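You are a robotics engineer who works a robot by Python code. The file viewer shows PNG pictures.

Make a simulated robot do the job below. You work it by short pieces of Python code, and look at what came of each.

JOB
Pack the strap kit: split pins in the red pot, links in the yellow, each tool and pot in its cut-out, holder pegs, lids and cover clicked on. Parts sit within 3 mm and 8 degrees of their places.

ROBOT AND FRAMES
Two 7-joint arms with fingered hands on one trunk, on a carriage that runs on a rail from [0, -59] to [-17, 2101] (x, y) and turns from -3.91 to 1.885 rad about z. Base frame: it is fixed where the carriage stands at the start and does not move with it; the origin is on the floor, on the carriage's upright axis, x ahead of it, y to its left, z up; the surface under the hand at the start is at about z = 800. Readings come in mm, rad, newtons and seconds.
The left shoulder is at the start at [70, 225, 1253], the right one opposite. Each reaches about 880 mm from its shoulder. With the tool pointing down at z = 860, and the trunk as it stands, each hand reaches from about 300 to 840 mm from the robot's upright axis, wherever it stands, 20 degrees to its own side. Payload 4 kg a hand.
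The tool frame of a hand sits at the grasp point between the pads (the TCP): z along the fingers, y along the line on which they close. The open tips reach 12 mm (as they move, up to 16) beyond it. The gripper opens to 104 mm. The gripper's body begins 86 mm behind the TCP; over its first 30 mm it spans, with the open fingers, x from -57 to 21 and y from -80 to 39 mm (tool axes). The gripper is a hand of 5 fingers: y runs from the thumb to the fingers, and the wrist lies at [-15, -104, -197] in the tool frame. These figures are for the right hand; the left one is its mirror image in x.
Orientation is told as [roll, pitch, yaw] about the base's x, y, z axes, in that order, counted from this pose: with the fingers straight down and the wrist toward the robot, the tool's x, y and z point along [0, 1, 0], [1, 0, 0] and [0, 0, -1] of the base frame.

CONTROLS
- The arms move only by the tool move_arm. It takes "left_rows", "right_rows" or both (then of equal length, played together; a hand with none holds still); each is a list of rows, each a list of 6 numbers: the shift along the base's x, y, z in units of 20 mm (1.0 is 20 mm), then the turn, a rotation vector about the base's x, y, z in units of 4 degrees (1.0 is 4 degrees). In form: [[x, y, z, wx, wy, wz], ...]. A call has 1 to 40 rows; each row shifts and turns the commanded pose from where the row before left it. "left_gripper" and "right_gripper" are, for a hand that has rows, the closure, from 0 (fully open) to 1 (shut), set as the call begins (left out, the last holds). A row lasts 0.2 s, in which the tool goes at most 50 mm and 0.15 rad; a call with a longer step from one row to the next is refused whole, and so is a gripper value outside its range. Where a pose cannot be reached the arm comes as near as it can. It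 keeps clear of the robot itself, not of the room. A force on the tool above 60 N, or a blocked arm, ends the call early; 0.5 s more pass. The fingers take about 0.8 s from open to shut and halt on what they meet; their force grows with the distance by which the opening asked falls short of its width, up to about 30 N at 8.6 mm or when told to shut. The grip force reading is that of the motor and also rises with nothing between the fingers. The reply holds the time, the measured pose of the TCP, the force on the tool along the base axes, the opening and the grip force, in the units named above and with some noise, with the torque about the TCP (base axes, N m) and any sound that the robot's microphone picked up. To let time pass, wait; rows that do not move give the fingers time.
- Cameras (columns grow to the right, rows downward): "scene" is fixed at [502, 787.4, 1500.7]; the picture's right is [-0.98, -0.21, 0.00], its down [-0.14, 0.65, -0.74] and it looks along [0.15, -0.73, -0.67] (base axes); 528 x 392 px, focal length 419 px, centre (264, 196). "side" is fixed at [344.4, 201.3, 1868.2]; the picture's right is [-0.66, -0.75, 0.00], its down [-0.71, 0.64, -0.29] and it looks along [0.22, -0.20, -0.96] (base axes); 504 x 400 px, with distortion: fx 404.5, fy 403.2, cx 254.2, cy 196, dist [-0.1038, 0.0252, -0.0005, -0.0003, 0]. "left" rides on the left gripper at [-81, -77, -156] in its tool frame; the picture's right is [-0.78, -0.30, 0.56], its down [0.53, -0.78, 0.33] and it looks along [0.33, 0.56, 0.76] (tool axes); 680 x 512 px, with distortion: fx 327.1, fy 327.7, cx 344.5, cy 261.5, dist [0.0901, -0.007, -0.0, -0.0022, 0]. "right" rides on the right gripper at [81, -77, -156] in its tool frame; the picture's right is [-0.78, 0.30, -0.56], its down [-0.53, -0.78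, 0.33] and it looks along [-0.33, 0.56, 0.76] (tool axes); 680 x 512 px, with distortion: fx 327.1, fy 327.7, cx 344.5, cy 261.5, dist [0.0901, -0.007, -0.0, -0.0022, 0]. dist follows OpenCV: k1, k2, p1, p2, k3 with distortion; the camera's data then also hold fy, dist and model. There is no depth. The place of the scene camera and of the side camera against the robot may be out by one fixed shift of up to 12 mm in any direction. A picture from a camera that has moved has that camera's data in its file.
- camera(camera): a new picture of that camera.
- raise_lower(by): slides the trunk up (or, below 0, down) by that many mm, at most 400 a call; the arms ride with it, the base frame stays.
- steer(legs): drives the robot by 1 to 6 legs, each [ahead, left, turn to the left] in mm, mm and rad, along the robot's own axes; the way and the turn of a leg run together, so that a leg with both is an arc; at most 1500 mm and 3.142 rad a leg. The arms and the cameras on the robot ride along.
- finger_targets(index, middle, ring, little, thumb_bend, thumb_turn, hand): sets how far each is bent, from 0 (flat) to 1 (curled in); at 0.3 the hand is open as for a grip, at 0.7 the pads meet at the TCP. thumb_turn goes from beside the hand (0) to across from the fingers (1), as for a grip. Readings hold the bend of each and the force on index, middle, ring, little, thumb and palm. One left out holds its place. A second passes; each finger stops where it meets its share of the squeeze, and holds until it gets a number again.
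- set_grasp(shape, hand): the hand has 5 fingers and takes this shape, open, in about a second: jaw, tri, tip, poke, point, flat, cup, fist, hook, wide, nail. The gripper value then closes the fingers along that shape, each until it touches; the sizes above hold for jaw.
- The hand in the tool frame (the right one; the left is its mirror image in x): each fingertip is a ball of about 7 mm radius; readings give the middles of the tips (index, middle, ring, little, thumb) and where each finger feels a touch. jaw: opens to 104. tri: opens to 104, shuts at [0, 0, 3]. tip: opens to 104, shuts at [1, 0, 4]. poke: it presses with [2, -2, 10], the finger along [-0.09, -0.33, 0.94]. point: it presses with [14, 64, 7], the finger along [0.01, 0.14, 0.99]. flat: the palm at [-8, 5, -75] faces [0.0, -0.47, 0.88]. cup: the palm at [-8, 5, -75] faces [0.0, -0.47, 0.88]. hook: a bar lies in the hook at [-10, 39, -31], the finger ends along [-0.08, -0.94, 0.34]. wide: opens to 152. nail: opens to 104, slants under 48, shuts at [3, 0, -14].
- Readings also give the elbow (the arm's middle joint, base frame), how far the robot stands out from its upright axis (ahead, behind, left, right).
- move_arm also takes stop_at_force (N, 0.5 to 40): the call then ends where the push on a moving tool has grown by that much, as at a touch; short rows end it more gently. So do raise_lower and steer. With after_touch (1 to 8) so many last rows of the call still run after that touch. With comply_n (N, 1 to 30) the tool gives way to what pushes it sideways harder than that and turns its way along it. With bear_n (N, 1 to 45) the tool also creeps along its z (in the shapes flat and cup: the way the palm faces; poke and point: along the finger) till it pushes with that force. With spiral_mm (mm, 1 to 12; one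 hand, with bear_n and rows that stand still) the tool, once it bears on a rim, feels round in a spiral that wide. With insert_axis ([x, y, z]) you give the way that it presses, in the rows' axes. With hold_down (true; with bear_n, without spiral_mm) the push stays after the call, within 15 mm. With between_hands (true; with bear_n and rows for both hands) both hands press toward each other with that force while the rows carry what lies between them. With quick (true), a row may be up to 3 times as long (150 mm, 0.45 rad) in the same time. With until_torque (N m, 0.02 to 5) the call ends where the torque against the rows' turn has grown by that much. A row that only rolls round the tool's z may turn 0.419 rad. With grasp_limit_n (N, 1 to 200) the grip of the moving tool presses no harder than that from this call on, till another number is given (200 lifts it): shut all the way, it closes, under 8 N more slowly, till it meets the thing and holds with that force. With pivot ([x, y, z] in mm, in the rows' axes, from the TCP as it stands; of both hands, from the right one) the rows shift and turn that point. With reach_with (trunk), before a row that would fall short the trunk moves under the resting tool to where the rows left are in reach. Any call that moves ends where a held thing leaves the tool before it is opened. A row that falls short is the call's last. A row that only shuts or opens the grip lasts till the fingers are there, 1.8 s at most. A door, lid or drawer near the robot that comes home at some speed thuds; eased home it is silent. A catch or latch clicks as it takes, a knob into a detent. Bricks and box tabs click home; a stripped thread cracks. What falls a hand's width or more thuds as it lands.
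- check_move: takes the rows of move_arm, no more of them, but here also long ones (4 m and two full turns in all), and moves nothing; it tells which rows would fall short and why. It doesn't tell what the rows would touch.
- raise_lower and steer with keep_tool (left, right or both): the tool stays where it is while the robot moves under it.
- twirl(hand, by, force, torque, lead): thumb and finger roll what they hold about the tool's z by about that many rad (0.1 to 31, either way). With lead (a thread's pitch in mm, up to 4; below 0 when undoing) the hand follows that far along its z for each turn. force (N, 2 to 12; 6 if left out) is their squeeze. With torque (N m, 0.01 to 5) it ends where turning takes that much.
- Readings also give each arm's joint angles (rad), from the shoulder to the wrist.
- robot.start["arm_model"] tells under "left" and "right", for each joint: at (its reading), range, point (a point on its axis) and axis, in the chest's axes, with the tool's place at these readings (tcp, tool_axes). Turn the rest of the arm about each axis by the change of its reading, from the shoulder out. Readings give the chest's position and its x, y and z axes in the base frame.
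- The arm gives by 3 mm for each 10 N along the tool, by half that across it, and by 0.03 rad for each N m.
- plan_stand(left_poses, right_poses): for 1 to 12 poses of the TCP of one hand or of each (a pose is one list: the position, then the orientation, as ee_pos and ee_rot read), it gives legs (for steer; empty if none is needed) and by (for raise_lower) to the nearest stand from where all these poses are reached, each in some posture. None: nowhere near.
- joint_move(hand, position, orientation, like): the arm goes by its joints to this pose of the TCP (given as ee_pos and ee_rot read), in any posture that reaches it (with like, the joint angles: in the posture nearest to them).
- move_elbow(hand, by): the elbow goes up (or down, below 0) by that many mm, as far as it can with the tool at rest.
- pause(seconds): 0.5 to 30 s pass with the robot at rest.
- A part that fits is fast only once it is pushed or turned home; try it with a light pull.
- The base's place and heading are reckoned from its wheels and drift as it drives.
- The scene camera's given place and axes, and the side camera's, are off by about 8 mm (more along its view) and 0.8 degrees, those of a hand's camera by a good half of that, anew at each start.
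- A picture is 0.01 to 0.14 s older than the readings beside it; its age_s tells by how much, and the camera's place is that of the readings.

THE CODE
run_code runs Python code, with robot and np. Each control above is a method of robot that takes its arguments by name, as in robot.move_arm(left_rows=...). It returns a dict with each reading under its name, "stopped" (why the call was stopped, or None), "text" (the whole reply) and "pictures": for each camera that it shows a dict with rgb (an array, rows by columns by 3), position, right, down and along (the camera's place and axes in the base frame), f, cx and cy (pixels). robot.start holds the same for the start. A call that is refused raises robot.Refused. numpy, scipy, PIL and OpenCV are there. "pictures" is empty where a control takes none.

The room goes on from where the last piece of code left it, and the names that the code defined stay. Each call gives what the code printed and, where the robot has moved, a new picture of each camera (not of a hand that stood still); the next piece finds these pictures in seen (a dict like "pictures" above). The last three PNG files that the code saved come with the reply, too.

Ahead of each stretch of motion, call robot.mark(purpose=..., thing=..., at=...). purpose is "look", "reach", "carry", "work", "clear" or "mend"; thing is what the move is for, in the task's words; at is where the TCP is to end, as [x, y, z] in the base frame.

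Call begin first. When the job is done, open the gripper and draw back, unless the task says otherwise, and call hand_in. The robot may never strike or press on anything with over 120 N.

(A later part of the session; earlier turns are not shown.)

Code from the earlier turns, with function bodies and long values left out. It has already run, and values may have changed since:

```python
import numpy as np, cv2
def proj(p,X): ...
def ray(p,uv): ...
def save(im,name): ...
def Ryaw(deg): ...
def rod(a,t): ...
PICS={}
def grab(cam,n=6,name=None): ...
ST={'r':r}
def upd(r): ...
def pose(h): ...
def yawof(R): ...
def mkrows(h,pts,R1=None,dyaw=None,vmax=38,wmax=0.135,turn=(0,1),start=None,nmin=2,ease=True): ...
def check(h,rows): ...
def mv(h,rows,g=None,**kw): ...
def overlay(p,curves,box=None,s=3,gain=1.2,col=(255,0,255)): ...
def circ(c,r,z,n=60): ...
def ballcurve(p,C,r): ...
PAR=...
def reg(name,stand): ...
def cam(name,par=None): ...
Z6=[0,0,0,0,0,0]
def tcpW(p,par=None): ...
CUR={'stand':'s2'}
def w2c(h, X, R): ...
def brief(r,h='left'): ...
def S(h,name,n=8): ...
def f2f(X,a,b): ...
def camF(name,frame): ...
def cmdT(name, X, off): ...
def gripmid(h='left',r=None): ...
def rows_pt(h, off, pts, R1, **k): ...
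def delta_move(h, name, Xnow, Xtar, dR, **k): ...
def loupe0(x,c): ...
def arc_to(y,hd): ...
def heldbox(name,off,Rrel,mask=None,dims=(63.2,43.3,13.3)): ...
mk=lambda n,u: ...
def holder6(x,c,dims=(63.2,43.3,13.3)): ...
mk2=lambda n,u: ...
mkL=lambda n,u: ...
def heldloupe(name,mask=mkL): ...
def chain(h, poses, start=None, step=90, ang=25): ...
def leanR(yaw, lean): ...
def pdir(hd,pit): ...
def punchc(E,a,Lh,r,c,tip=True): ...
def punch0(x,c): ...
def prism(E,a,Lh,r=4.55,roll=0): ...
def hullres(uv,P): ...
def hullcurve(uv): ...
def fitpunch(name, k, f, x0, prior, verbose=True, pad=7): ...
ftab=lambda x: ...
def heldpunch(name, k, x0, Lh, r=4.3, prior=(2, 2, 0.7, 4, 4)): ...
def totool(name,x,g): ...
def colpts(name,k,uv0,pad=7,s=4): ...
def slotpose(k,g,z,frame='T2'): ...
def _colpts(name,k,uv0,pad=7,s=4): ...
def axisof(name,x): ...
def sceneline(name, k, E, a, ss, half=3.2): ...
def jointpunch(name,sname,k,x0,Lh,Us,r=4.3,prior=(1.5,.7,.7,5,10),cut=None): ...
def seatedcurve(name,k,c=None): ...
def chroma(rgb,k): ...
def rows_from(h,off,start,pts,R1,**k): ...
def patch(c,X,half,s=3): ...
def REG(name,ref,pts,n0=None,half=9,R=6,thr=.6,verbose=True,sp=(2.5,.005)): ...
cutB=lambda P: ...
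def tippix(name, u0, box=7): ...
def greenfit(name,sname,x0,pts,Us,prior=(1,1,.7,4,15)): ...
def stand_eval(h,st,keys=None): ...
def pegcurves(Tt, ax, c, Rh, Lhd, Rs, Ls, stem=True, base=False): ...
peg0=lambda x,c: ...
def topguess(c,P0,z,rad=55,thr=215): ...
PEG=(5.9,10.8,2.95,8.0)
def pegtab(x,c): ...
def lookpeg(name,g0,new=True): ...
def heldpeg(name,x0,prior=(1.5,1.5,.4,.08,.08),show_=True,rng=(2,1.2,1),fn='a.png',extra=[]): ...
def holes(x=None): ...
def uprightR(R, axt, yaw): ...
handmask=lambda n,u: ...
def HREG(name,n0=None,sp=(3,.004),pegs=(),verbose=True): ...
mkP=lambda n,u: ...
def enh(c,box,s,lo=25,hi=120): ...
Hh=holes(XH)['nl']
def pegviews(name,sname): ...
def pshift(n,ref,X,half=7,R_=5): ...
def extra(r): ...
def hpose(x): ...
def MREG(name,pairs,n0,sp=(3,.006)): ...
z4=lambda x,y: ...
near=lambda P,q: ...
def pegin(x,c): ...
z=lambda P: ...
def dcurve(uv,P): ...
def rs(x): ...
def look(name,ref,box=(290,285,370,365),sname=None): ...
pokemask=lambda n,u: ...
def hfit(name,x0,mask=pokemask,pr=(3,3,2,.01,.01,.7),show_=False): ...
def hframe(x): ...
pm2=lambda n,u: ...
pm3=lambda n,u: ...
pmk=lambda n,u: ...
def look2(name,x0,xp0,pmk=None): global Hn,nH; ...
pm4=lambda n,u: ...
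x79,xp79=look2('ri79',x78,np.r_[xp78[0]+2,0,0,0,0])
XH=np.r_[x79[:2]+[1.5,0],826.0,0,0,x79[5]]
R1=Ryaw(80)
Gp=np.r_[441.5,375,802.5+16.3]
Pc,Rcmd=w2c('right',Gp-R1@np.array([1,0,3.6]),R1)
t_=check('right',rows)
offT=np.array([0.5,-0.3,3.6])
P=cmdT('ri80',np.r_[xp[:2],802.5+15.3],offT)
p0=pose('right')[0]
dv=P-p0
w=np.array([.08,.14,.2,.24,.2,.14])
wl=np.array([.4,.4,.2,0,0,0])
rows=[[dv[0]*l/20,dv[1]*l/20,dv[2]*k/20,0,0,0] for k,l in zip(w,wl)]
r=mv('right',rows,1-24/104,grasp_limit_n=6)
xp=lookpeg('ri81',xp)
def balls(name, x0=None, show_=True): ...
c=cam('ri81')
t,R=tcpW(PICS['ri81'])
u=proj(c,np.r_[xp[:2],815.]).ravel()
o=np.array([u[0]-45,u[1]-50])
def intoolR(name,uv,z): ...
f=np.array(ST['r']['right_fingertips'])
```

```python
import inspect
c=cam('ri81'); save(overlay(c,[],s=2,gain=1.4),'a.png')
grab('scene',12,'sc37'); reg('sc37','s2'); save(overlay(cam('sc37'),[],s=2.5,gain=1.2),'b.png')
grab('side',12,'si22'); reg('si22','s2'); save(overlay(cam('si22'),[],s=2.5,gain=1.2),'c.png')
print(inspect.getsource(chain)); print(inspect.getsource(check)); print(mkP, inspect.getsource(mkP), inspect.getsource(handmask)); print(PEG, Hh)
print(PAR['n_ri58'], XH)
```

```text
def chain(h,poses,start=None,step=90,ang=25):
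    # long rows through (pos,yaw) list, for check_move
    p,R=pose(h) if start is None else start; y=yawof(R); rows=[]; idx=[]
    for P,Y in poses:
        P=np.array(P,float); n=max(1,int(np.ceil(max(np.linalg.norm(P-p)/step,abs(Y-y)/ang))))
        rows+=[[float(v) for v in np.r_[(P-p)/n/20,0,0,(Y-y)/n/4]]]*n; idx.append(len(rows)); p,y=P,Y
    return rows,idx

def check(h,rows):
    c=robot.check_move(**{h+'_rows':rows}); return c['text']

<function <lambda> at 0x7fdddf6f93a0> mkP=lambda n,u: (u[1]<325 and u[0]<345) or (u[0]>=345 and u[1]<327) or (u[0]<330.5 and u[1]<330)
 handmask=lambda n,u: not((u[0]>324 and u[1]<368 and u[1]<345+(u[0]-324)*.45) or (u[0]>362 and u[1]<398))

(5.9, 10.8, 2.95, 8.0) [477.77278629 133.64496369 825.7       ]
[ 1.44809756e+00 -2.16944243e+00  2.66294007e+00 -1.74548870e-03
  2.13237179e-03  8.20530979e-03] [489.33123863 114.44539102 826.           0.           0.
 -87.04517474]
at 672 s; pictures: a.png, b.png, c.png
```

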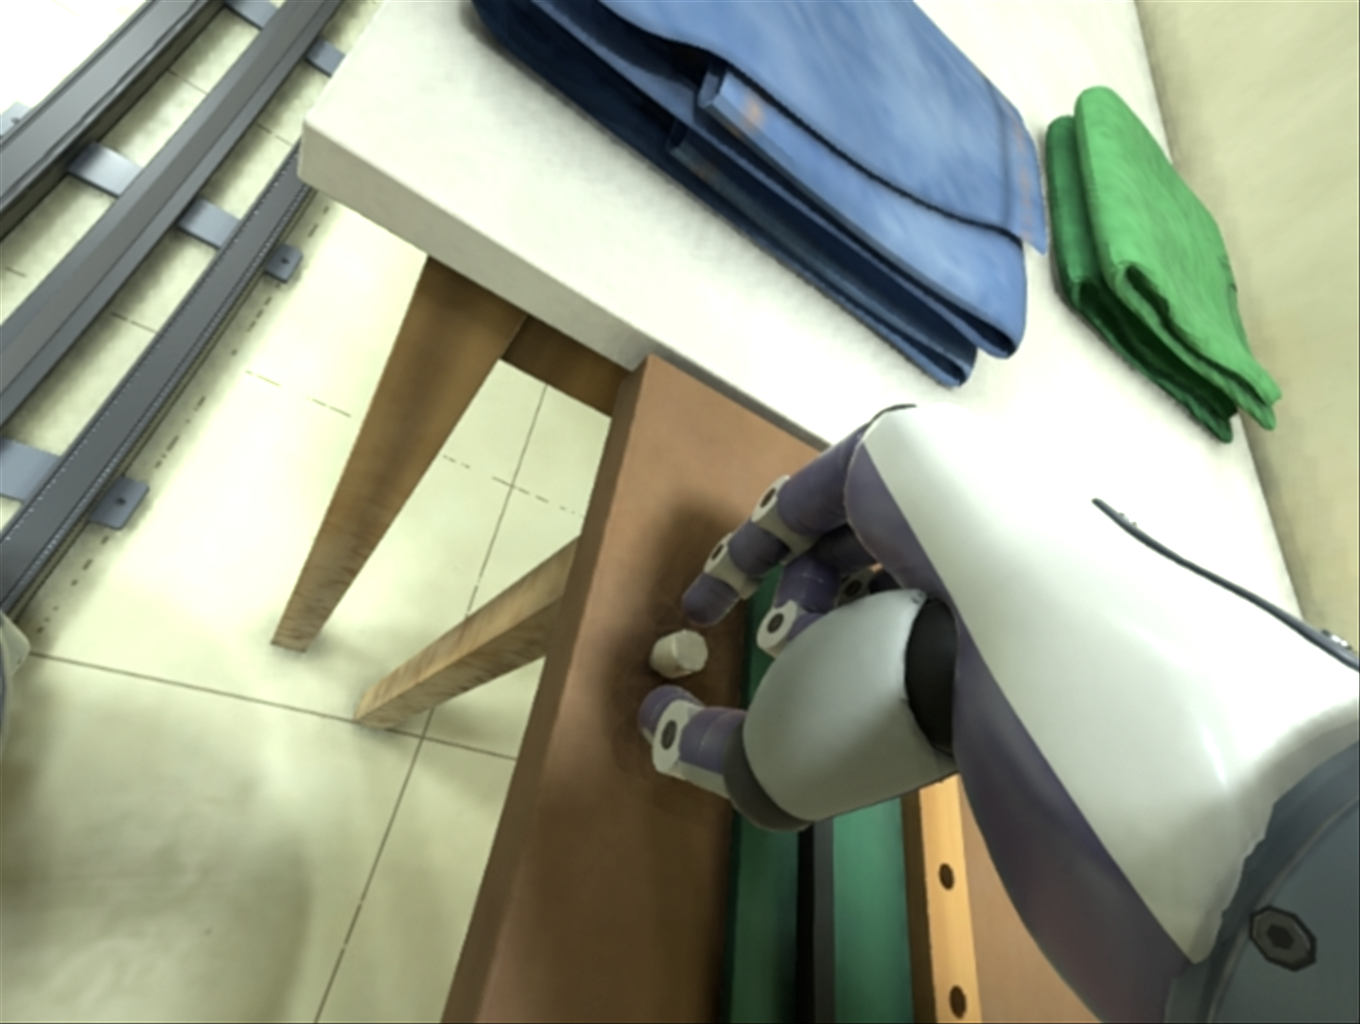

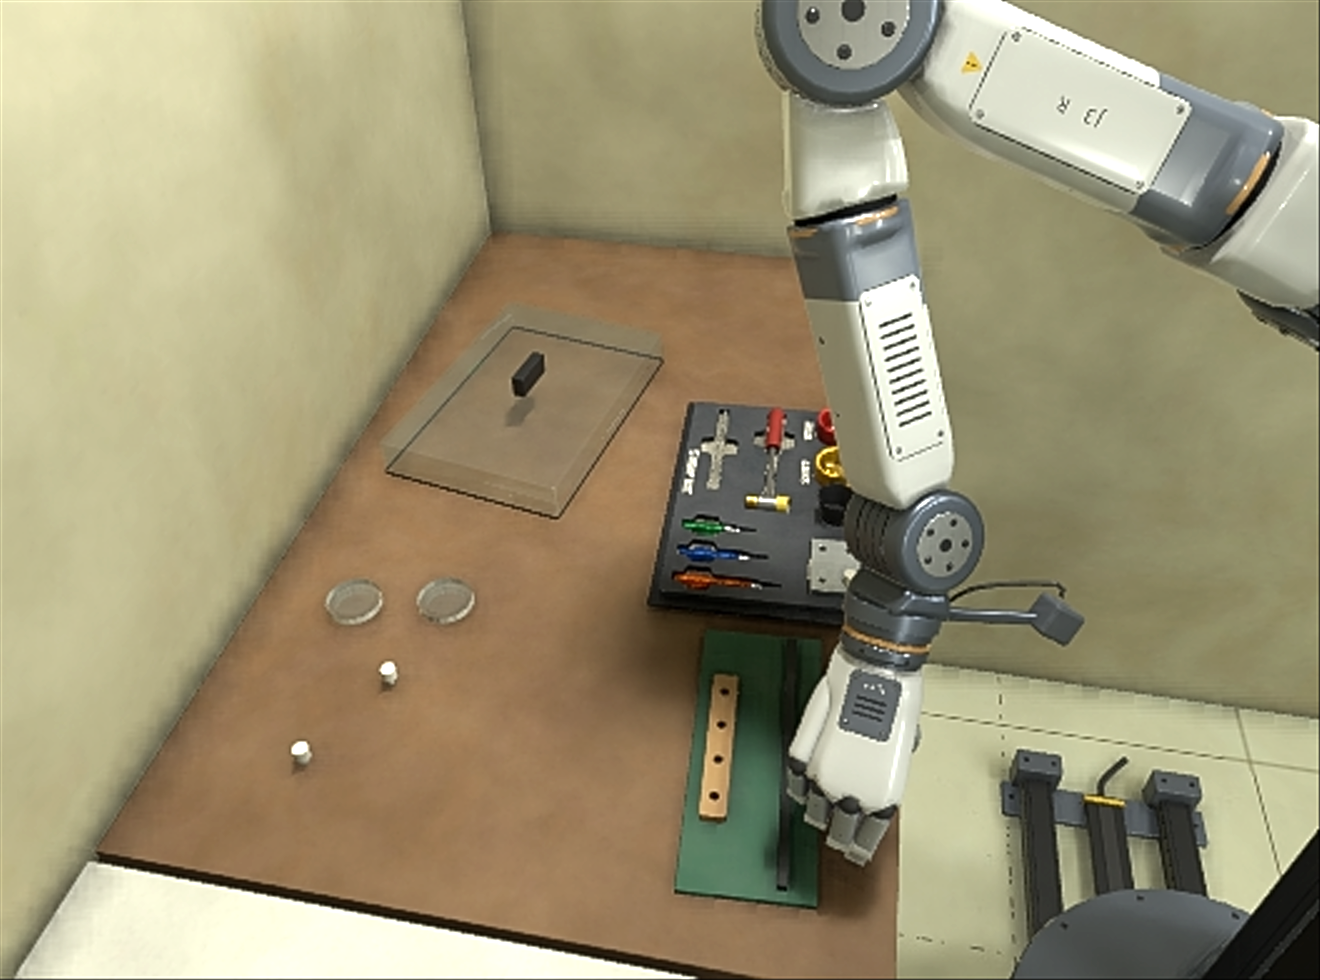

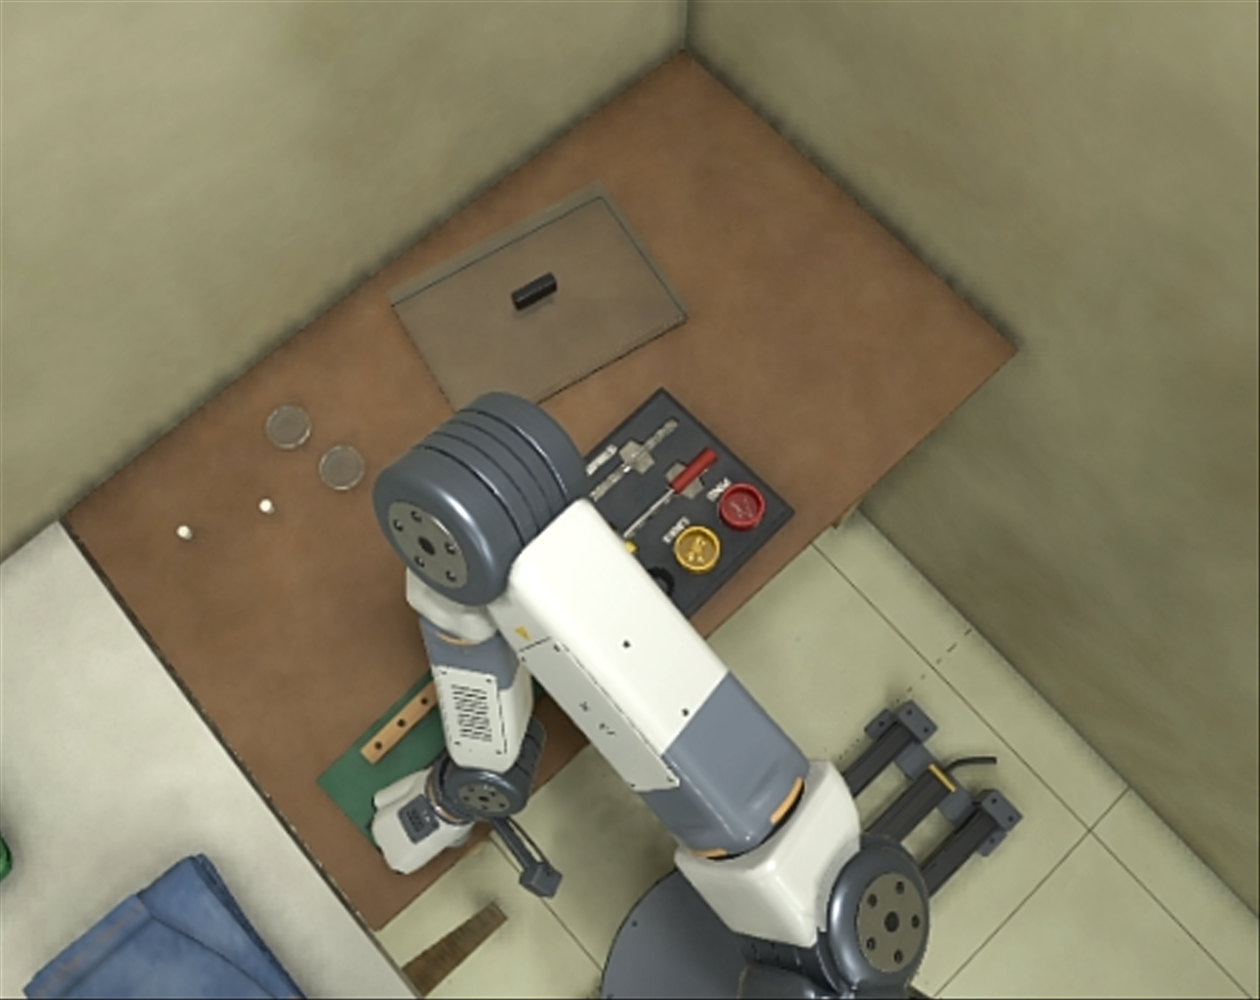

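```python
robot.mark(purpose='reach',thing='holder peg',at=[440.6,371.2,818.6])
r=mv('right',[[0,0,-.045,0,0,0]]+[Z6]*4,g=1.0,grasp_limit_n=6); brief(r,'right')
S('right','ri82'); c=cam('ri82'); save(overlay(c,[],box=(290,270,400,380),s=8,gain=1.5),'a.png')
print(r['right_finger forces'], [l for l in r['text'].split('\n') if 'touch' in l or 'heard' in l])
```

```text
674.1 stop None | pos [439.8, 371.2, 817.0] w 8.1 g 6.4 ff [5.3, 0.0, 5.4] dist 22.4 tips [0.3, 10.0, 5.0] [-0.8, -12.3, 3.6] F [0.06, -0.2, 0.26] touch [[1.3, 5.7, 3.6], None, None, None, [-0.3, -7.1, 3.8]] {}
[5.3, 0.0, 0.0, 0.0, 5.4, 0.1] ['right_touch: [[1.3, 5.7, 3.6], -, -, -, [-0.3, -7.1, 3.8]]']
at 674 s; pictures: scene, right, side, a.png
```

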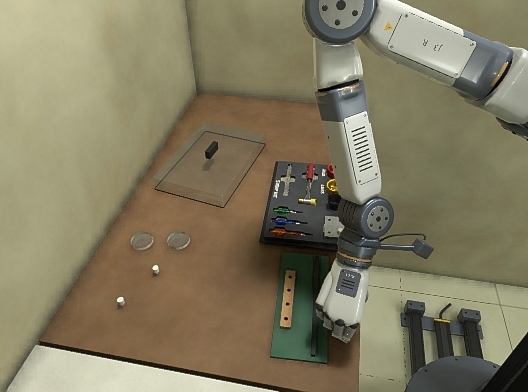

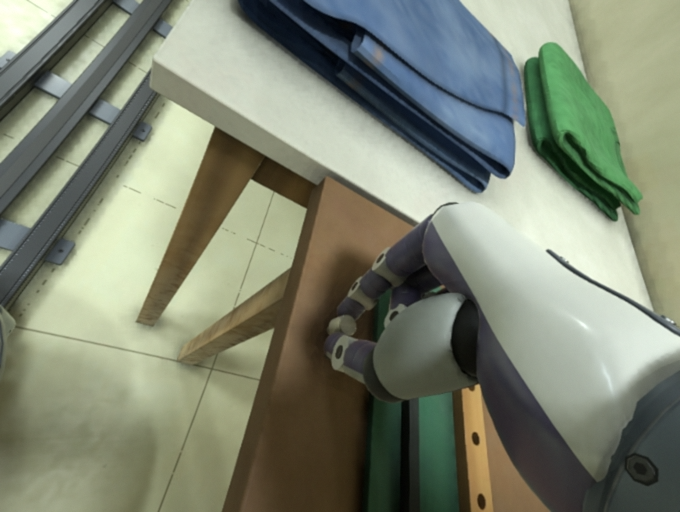

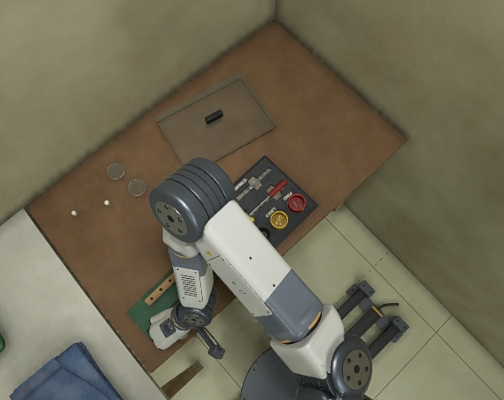

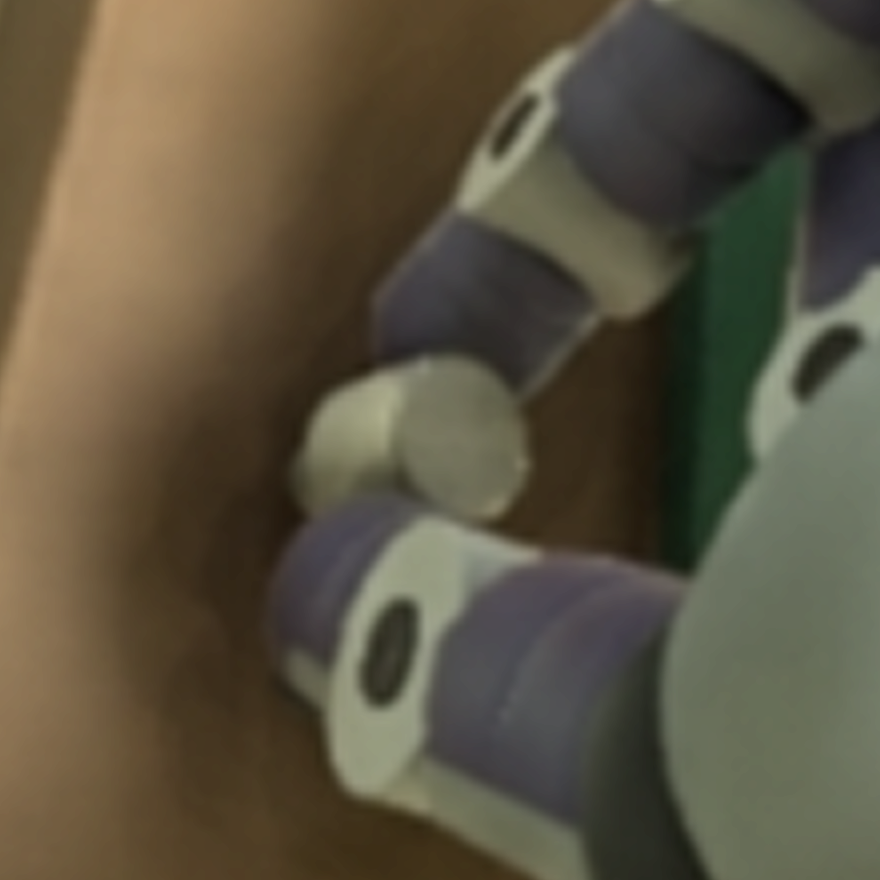

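```python
x,tip,ax=heldpeg('ri82',np.array([1.0,-0.6,-1.5,0,0]),prior=(1.5,1.5,1.,.1,.1))
Hn=holes(XH)['nr']; Hs=f2f(Hn,'T2','s2'); print(Hn,Hs)
p,R=pose('right'); print(p,yawof(R))
for Y in (40,50,60,70,80):
    P,Rc_=w2c('right',Hs+[0,0,24],Ryaw(Y)); rows,idx=chain('right',[(p+[0,0,60],80),(P+[0,60,40],Y),(P,Y),(P-[0,0,14],Y)]); print(Y,P.round(1),check('right',rows)[:300])
```

```text
fit [0.88, -0.11, -1.35, 0.0, 0.04] n 39 med 0.12
tilt deg [0.1 2.3] tip in tool [ 1.6 -0.1 17.4] tip [438.7 372.5 802. ] ax [ 0.042 -0.001  0.999]
[478.50818386  94.05036257 826.        ] [472.01780449  96.27214367 826.        ]
[439.8 371.2 817. ] 79.92761242074985
40 [471.4  93.5 848.6] right hand would fall short: row 3, 4 (row 3: joint 4 at its end (1 is at the shoulder); short by 61.0 mm and 0.192 rad; another posture of the arm reaches the last pose; with reach_with the robot looks for a place from which the rows are in reach)
right fingertips at the last pose, as now bent (bas
50 [471.4  93.3 848.6] every row is in reach
right fingertips at the last pose, as now bent (base frame): [[477.0, 102.0, 832.0], [477.0, 86.0, 892.0], [488.0, 73.0, 900.0], [495.0, 65.0, 905.0], [464.0, 84.0, 833.0]]
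60 [471.6  93.2 848.6] every row is in reach
right fingertips at the last pose, as now bent (base frame): [[476.0, 102.0, 832.0], [479.0, 87.0, 892.0], [491.0, 76.0, 900.0], [500.0, 70.0, 905.0], [466.0, 83.0, 833.0]]
70 [471.7  93.1 848.5] every row is in reach
right fingertips at the last pose, as now bent (base frame): [[475.0, 103.0, 831.0], [480.0, 88.0, 891.0], [494.0, 80.0, 899.0], [504.0, 75.0, 904.0], [468.0, 82.0, 832.0]]
80 [471.9  93.2 848.5] every row is in reach
right fingertips at the last pose, as now bent (base frame): [[473.0, 103.0, 831.0], [481.0, 89.0, 891.0], [496.0, 84.0, 899.0], [507.0, 81.0, 904.0], [470.0, 81.0, 832.0]]
at 674 s; pictures: scene, side, a.png
```

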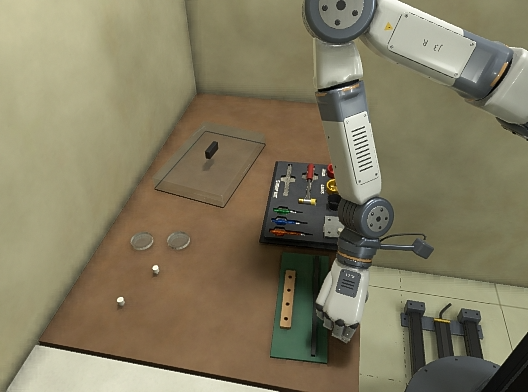

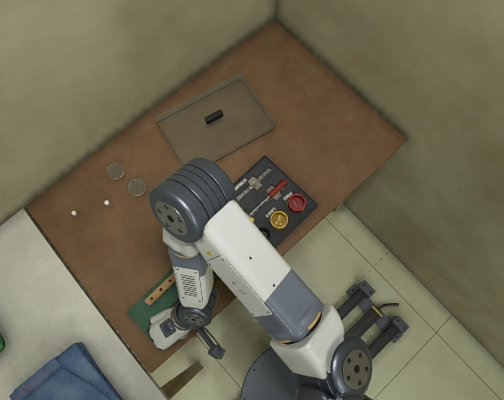

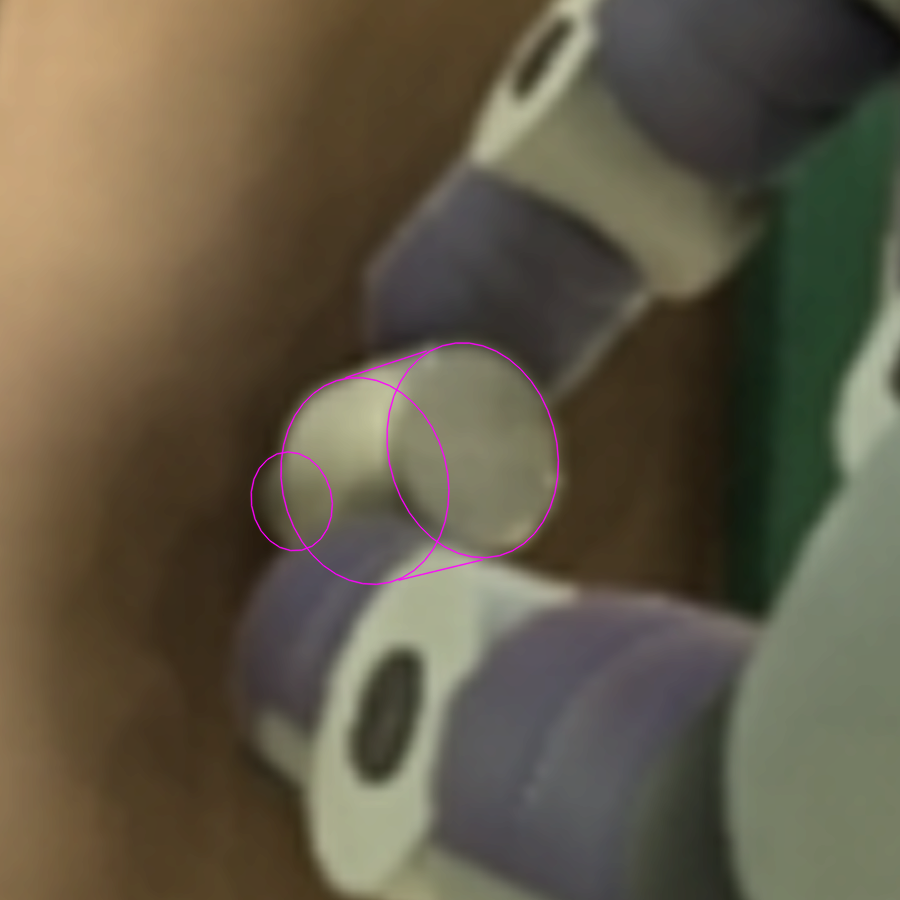

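```python
Hh=holes(XH)['nr'].copy()
# use last holder picture's hand error as the guess
t58,R58=tcpW(PICS['ri58']); print(PICS['ri58']['stand'],t58,PICS['ri58']['r']['right_ee_pos'],yawof(R58),PICS['ri58']['r']['robot x, y, heading'])
P,Rc_=w2c('right',Hs+[0,0,17.4+10],Ryaw(60)); P=P-Rc_@np.array([1.2,-.1,0])
p,R=pose('right')
rows=mkrows('right',[p+[0,0,70],P+[0,60,50],P+[0,0,30],P],Rc_,turn=(.15,.85),vmax=34)
print(len(rows),check('right',rows)[:200])
robot.mark(purpose='carry',thing='holder peg',at=[float(v) for v in P])
r=mv('right',[Z6]+rows,g=1.0,grasp_limit_n=11); brief(r,'right')
CUR['stand']='T2'; S('right','ri83'); c=cam('ri83'); save(overlay(c,[m[0] for m in holder6(XH,c)],box=(260,260,440,440),s=5,gain=1.5),'a.png')
```

```text
T2 [479.09791739 131.59551016 852.6641966 ] [469.9, 132.0, 849.1] 68.92009420149014 [-3.3, 269.3, 0.778]
13 every row is in reach
right fingertips at the last pose, as now bent (base frame): [[478.0, 102.0, 849.0], [480.0, 86.0, 909.0], [492.0, 76.0, 917.0], [501.0, 69.0, 922.0], [467.0, 82.0, 850.0]]
677.5 stop None | pos [472.7, 92.5, 852.8] w 6.6 g 11.0 ff [10.5, 0.0, 10.5] dist 21.5 tips [1.5, 9.7, 3.7] [2.2, -11.8, 3.6] F [0.1, 0.8, -0.2] touch [[1.4, 5.0, 4.1], None, None, None, [2.0, -6.8, 3.1]] {}
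at 678 s; pictures: scene, right, side, a.png
```

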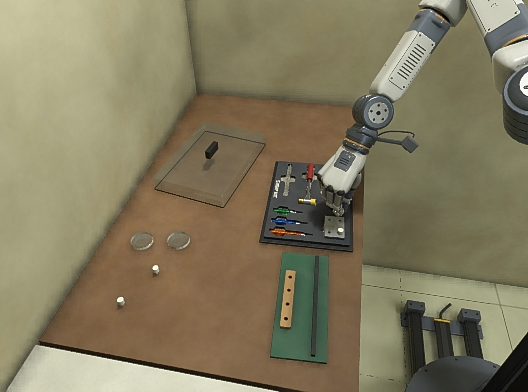

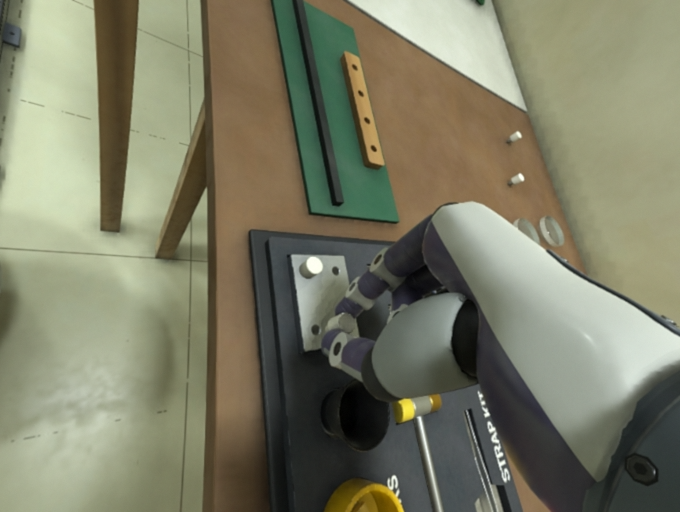

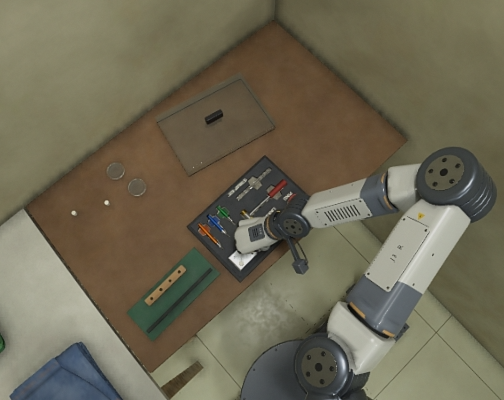

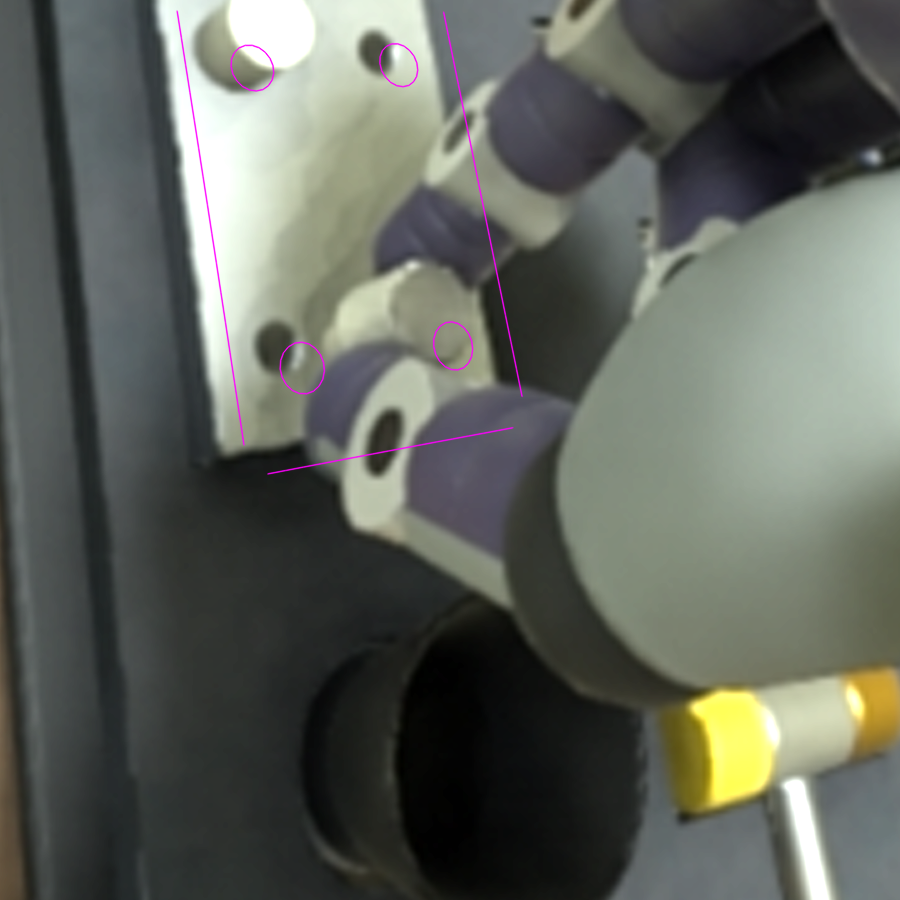

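```python
HREG('ri83',PAR['n_ri58'],pegs=('nl',))
c=cam('ri83'); t,R=tcpW(PICS['ri83']); print('tcp',t.round(1))
x83,tip,ax=heldpeg('ri83',np.array([1.2,-0.1,-1.35,0,0]),prior=(1.5,1.5,.5,.1,.1),extra=[circ(Hh,3.2,Hh[2])],fn='b.png')
print('hole',Hh.round(1),'d',(Hh-tip).round(1))
pg=holes(XH)['nl']
save(overlay(c,[m[0] for m in holder6(XH,c)]+[circ(pg,5.9,826+10.8)],box=(270,240,390,370),s=7,gain=1.2),'a.png')
```

```text
fit [0.18, 0.99, -1.54, 0.0, -0.0, -0.0] n 52 med 0.17
ri83 n [1.2936, -3.161, 4.2066, -0.0024, 0.0021, 0.0096]
tcp [481.5  90.4 858. ]
fit [1.95, 1.01, -1.31, 0.09, 0.02] n 38 med 0.14
tilt deg [5.1 1.1] tip in tool [ 2.3 -0.7 17.4] tip [479.1  91.  840.6] ax [0.065 0.068 0.996]
hole [478.5  94.1 826. ] d [ -0.6   3.  -14.6]
at 678 s; pictures: b.png, a.png
```

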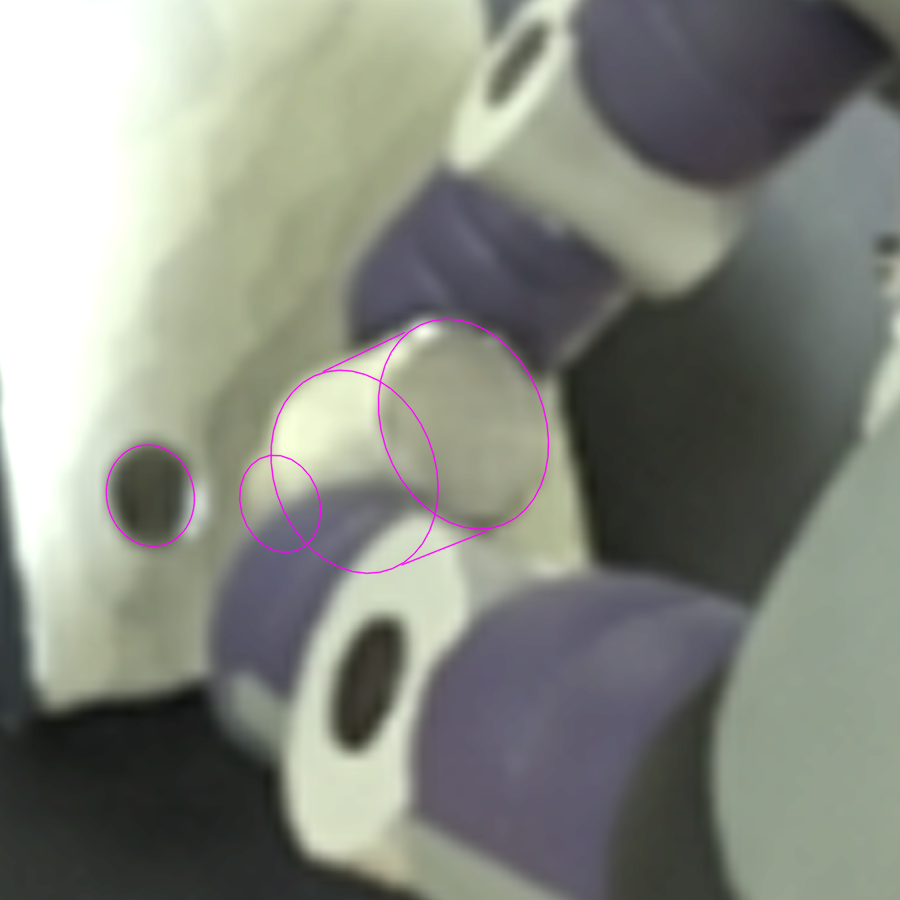

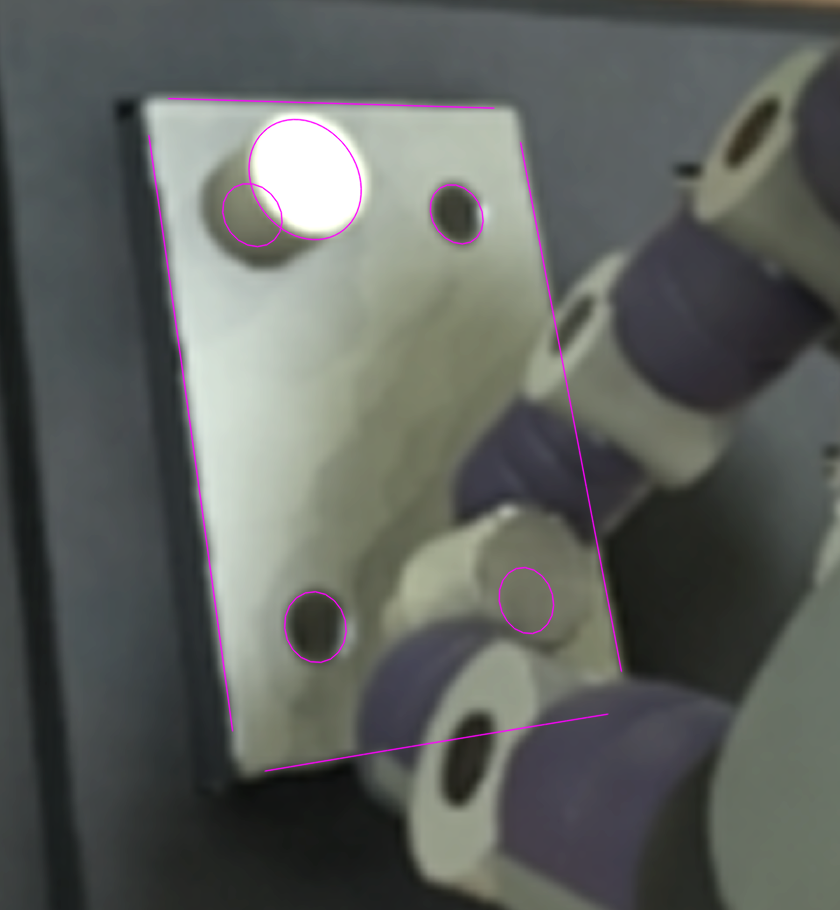

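```python
grab('scene',30,'sc38'); reg('sc38','s2'); c=camF('sc38','T2'); u=proj(c,Hh+[0,0,8]).ravel(); bx=(u[0]-22,u[1]-24,u[0]+18,u[1]+22)
t,R=tcpW(PICS['ri83']); Tt=tip+ax*18.8
cv=[m[0] for m in holder6(XH,c)]+[m[0] for m in pegcurves(Tt,ax,c,*PEG,base=True)]+[circ(pg,5.9,836.8)]
save(np.hstack([overlay(c,[],box=bx,s=16,gain=1.3),overlay(c,cv,box=bx,s=16,gain=1.3)]),'a.png')
```

```text
at 678 s; pictures: a.png
```

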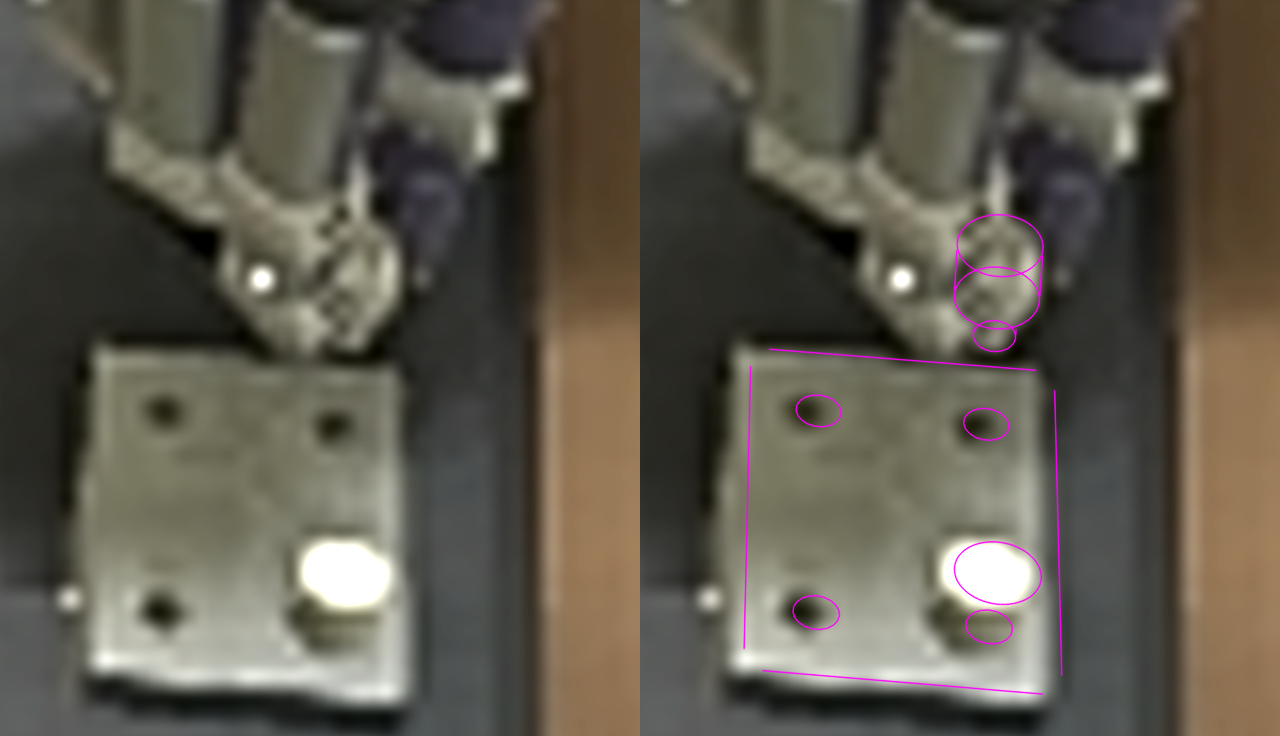

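```python
def alignpeg(name,tip,ax,H,dz,k=0.85,n=3):
    w=np.cross(ax,[0,0,1.]); s_=np.linalg.norm(w); dR=rod(w/s_,np.arcsin(s_)*k)
    off,X1,R1=delta_move('right',name,tip,H+[0,0,dz],dR)
    return rows_pt('right',off,[X1],R1,nmin=n),X1
rows,X1=alignpeg('ri83',tip,ax,Hh,4.5)
print(np.round(rows,2),check('right',rows)[:60])
r=mv('right',rows+[Z6]); brief(r,'right')
S('right','ri84'); HREG('ri84',PAR['n_ri83'],pegs=('nl',)); c=cam('ri84'); t,R=tcpW(PICS['ri84']); print('tcp',t.round(1))
x84,tip,ax=heldpeg('ri84',x83,prior=(1.5,1.5,.3,.1,.1),extra=[circ(Hh,3.2,Hh[2])],fn='b.png'); print('d',(Hh-tip).round(1))
pegviews('ri84','sc39')
```

```text
[[-0.03  0.04 -0.2   0.34 -0.31  0.  ]
 [-0.03  0.04 -0.2   0.34 -0.31 -0.  ]
 [-0.02  0.02 -0.1   0.17 -0.15  0.  ]] every row is in reach
right fingertips at the last pose, as 
678.6 stop None | pos [471.4, 95.3, 842.0] w 6.5 g 10.9 ff [10.0, 0.1, 10.1] dist 21.5 tips [1.5, 9.7, 3.7] [2.2, -11.8, 3.6] F [0.0, 0.3, 0.6] touch [[2.0, 5.2, 3.7], None, None, None, [1.9, -6.2, 3.1]] {}
fit [0.53, -0.36, 1.07, 0.0, -0.0, -0.0] n 36 med 0.17
ri84 n [0.7535, -2.8106, 3.1339, -0.003, 0.0022, 0.011]
tcp [480.1  93.7 847. ]
fit [1.78, 0.93, -1.3, 0.13, 0.03] n 38 med 0.08
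tilt deg [7.3 1.9] tip in tool [ 2.4 -1.5 17.3] tip [478.2  94.5 829.5] ax [0.04  0.042 0.998]
d [ 0.3 -0.5 -3.5]
at 679 s; pictures: scene, right, side, b.png, a.png
```

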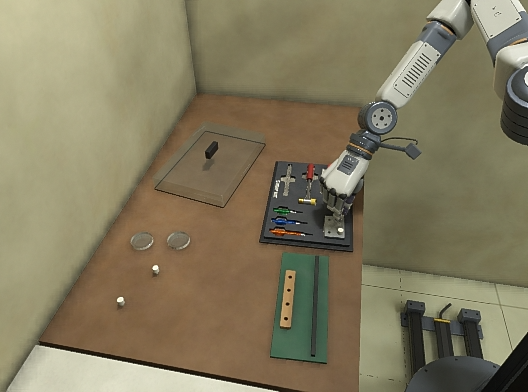

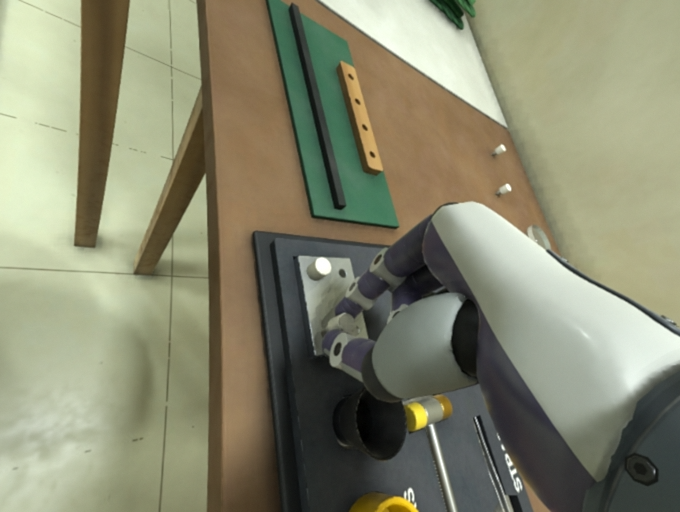

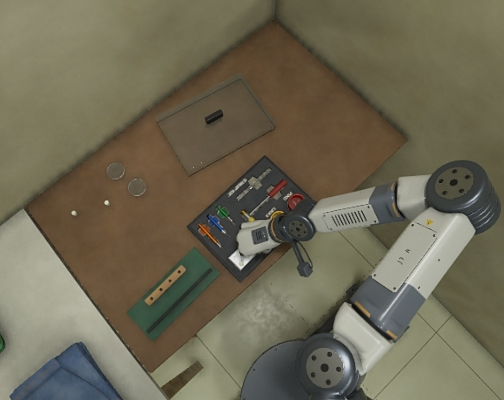

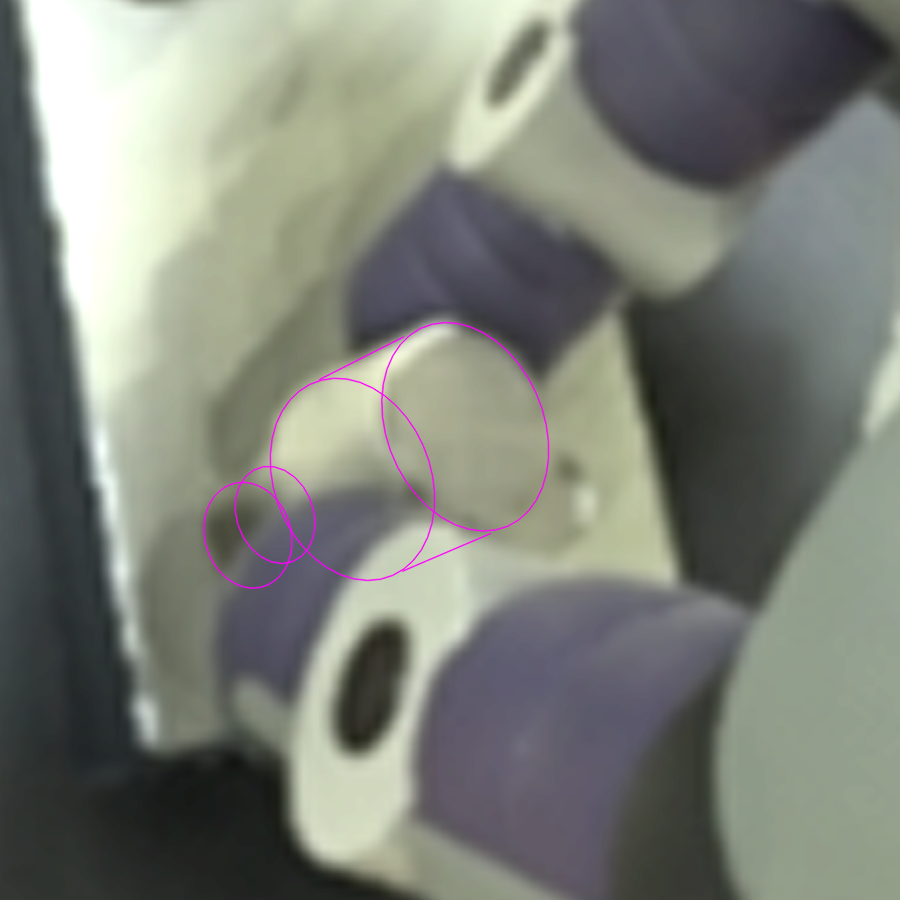

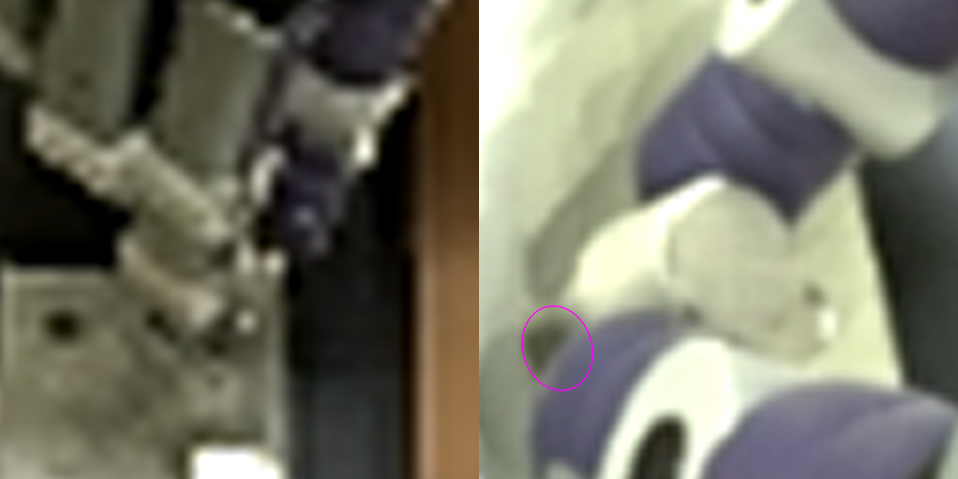

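```python
robot.mark(purpose='work',thing='holder peg',at=[471.4,95.0,833.5])
r=mv('right',[[0.003,-0.004,-.07,0,0,0]]*5,stop_at_force=2.0); brief(r,'right'); print(extra(r))
S('right','ri85'); HREG('ri85',PAR['n_ri84'],pegs=('nl','nr')); c=cam('ri85'); t,R=tcpW(PICS['ri85']); print('tcp',t.round(1))
x85,tip,ax=heldpeg('ri85',x84,prior=(1.5,1.5,.3,.1,.1),extra=[circ(Hh,3.2,Hh[2])],fn='b.png'); print('d',(Hh-tip).round(1))
```

```text
680.5 stop stopped in row 5 (right hand): the force on the tool changed by as much as was asked; the commanded pose now lies on the row's line, as far along as the tool got | pos [470.8, 93.8, 837.8] w 6.5 g 11.1 ff [10.3, 0.0, 10.2] dist 21.5 tips [1.5, 9.7, 3.7] [2.2, -11.8, 3.6] F [0.5, -0.5, 0.2] touch [[1.6, 5.0, 3.9], None, None, None, [2.5, -5.4, 3.0]] {}
["stopped in row 5 (right hand): the force on the tool changed by as much as was asked; the commanded pose now lies on the row's line, as far along as the tool got"]
fit [-0.92, 0.17, 0.16, 0.0, 0.0, -0.0] n 26 med 0.15
ri85 n [1.6806, -2.9554, 2.973, -0.0038, 0.0022, 0.0122]
tcp [480.3  92.8 842. ]
fit [1.7, 1.05, -1.29, 0.12, 0.02] n 39 med 0.09
tilt deg [7.  1.1] tip in tool [ 2.1 -1.2 17.4] tip [478.9  93.7 824.6] ax [0.025 0.045 0.999]
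d [-0.3  0.4  1.4]
at 680 s; pictures: scene, right, side, b.png
```

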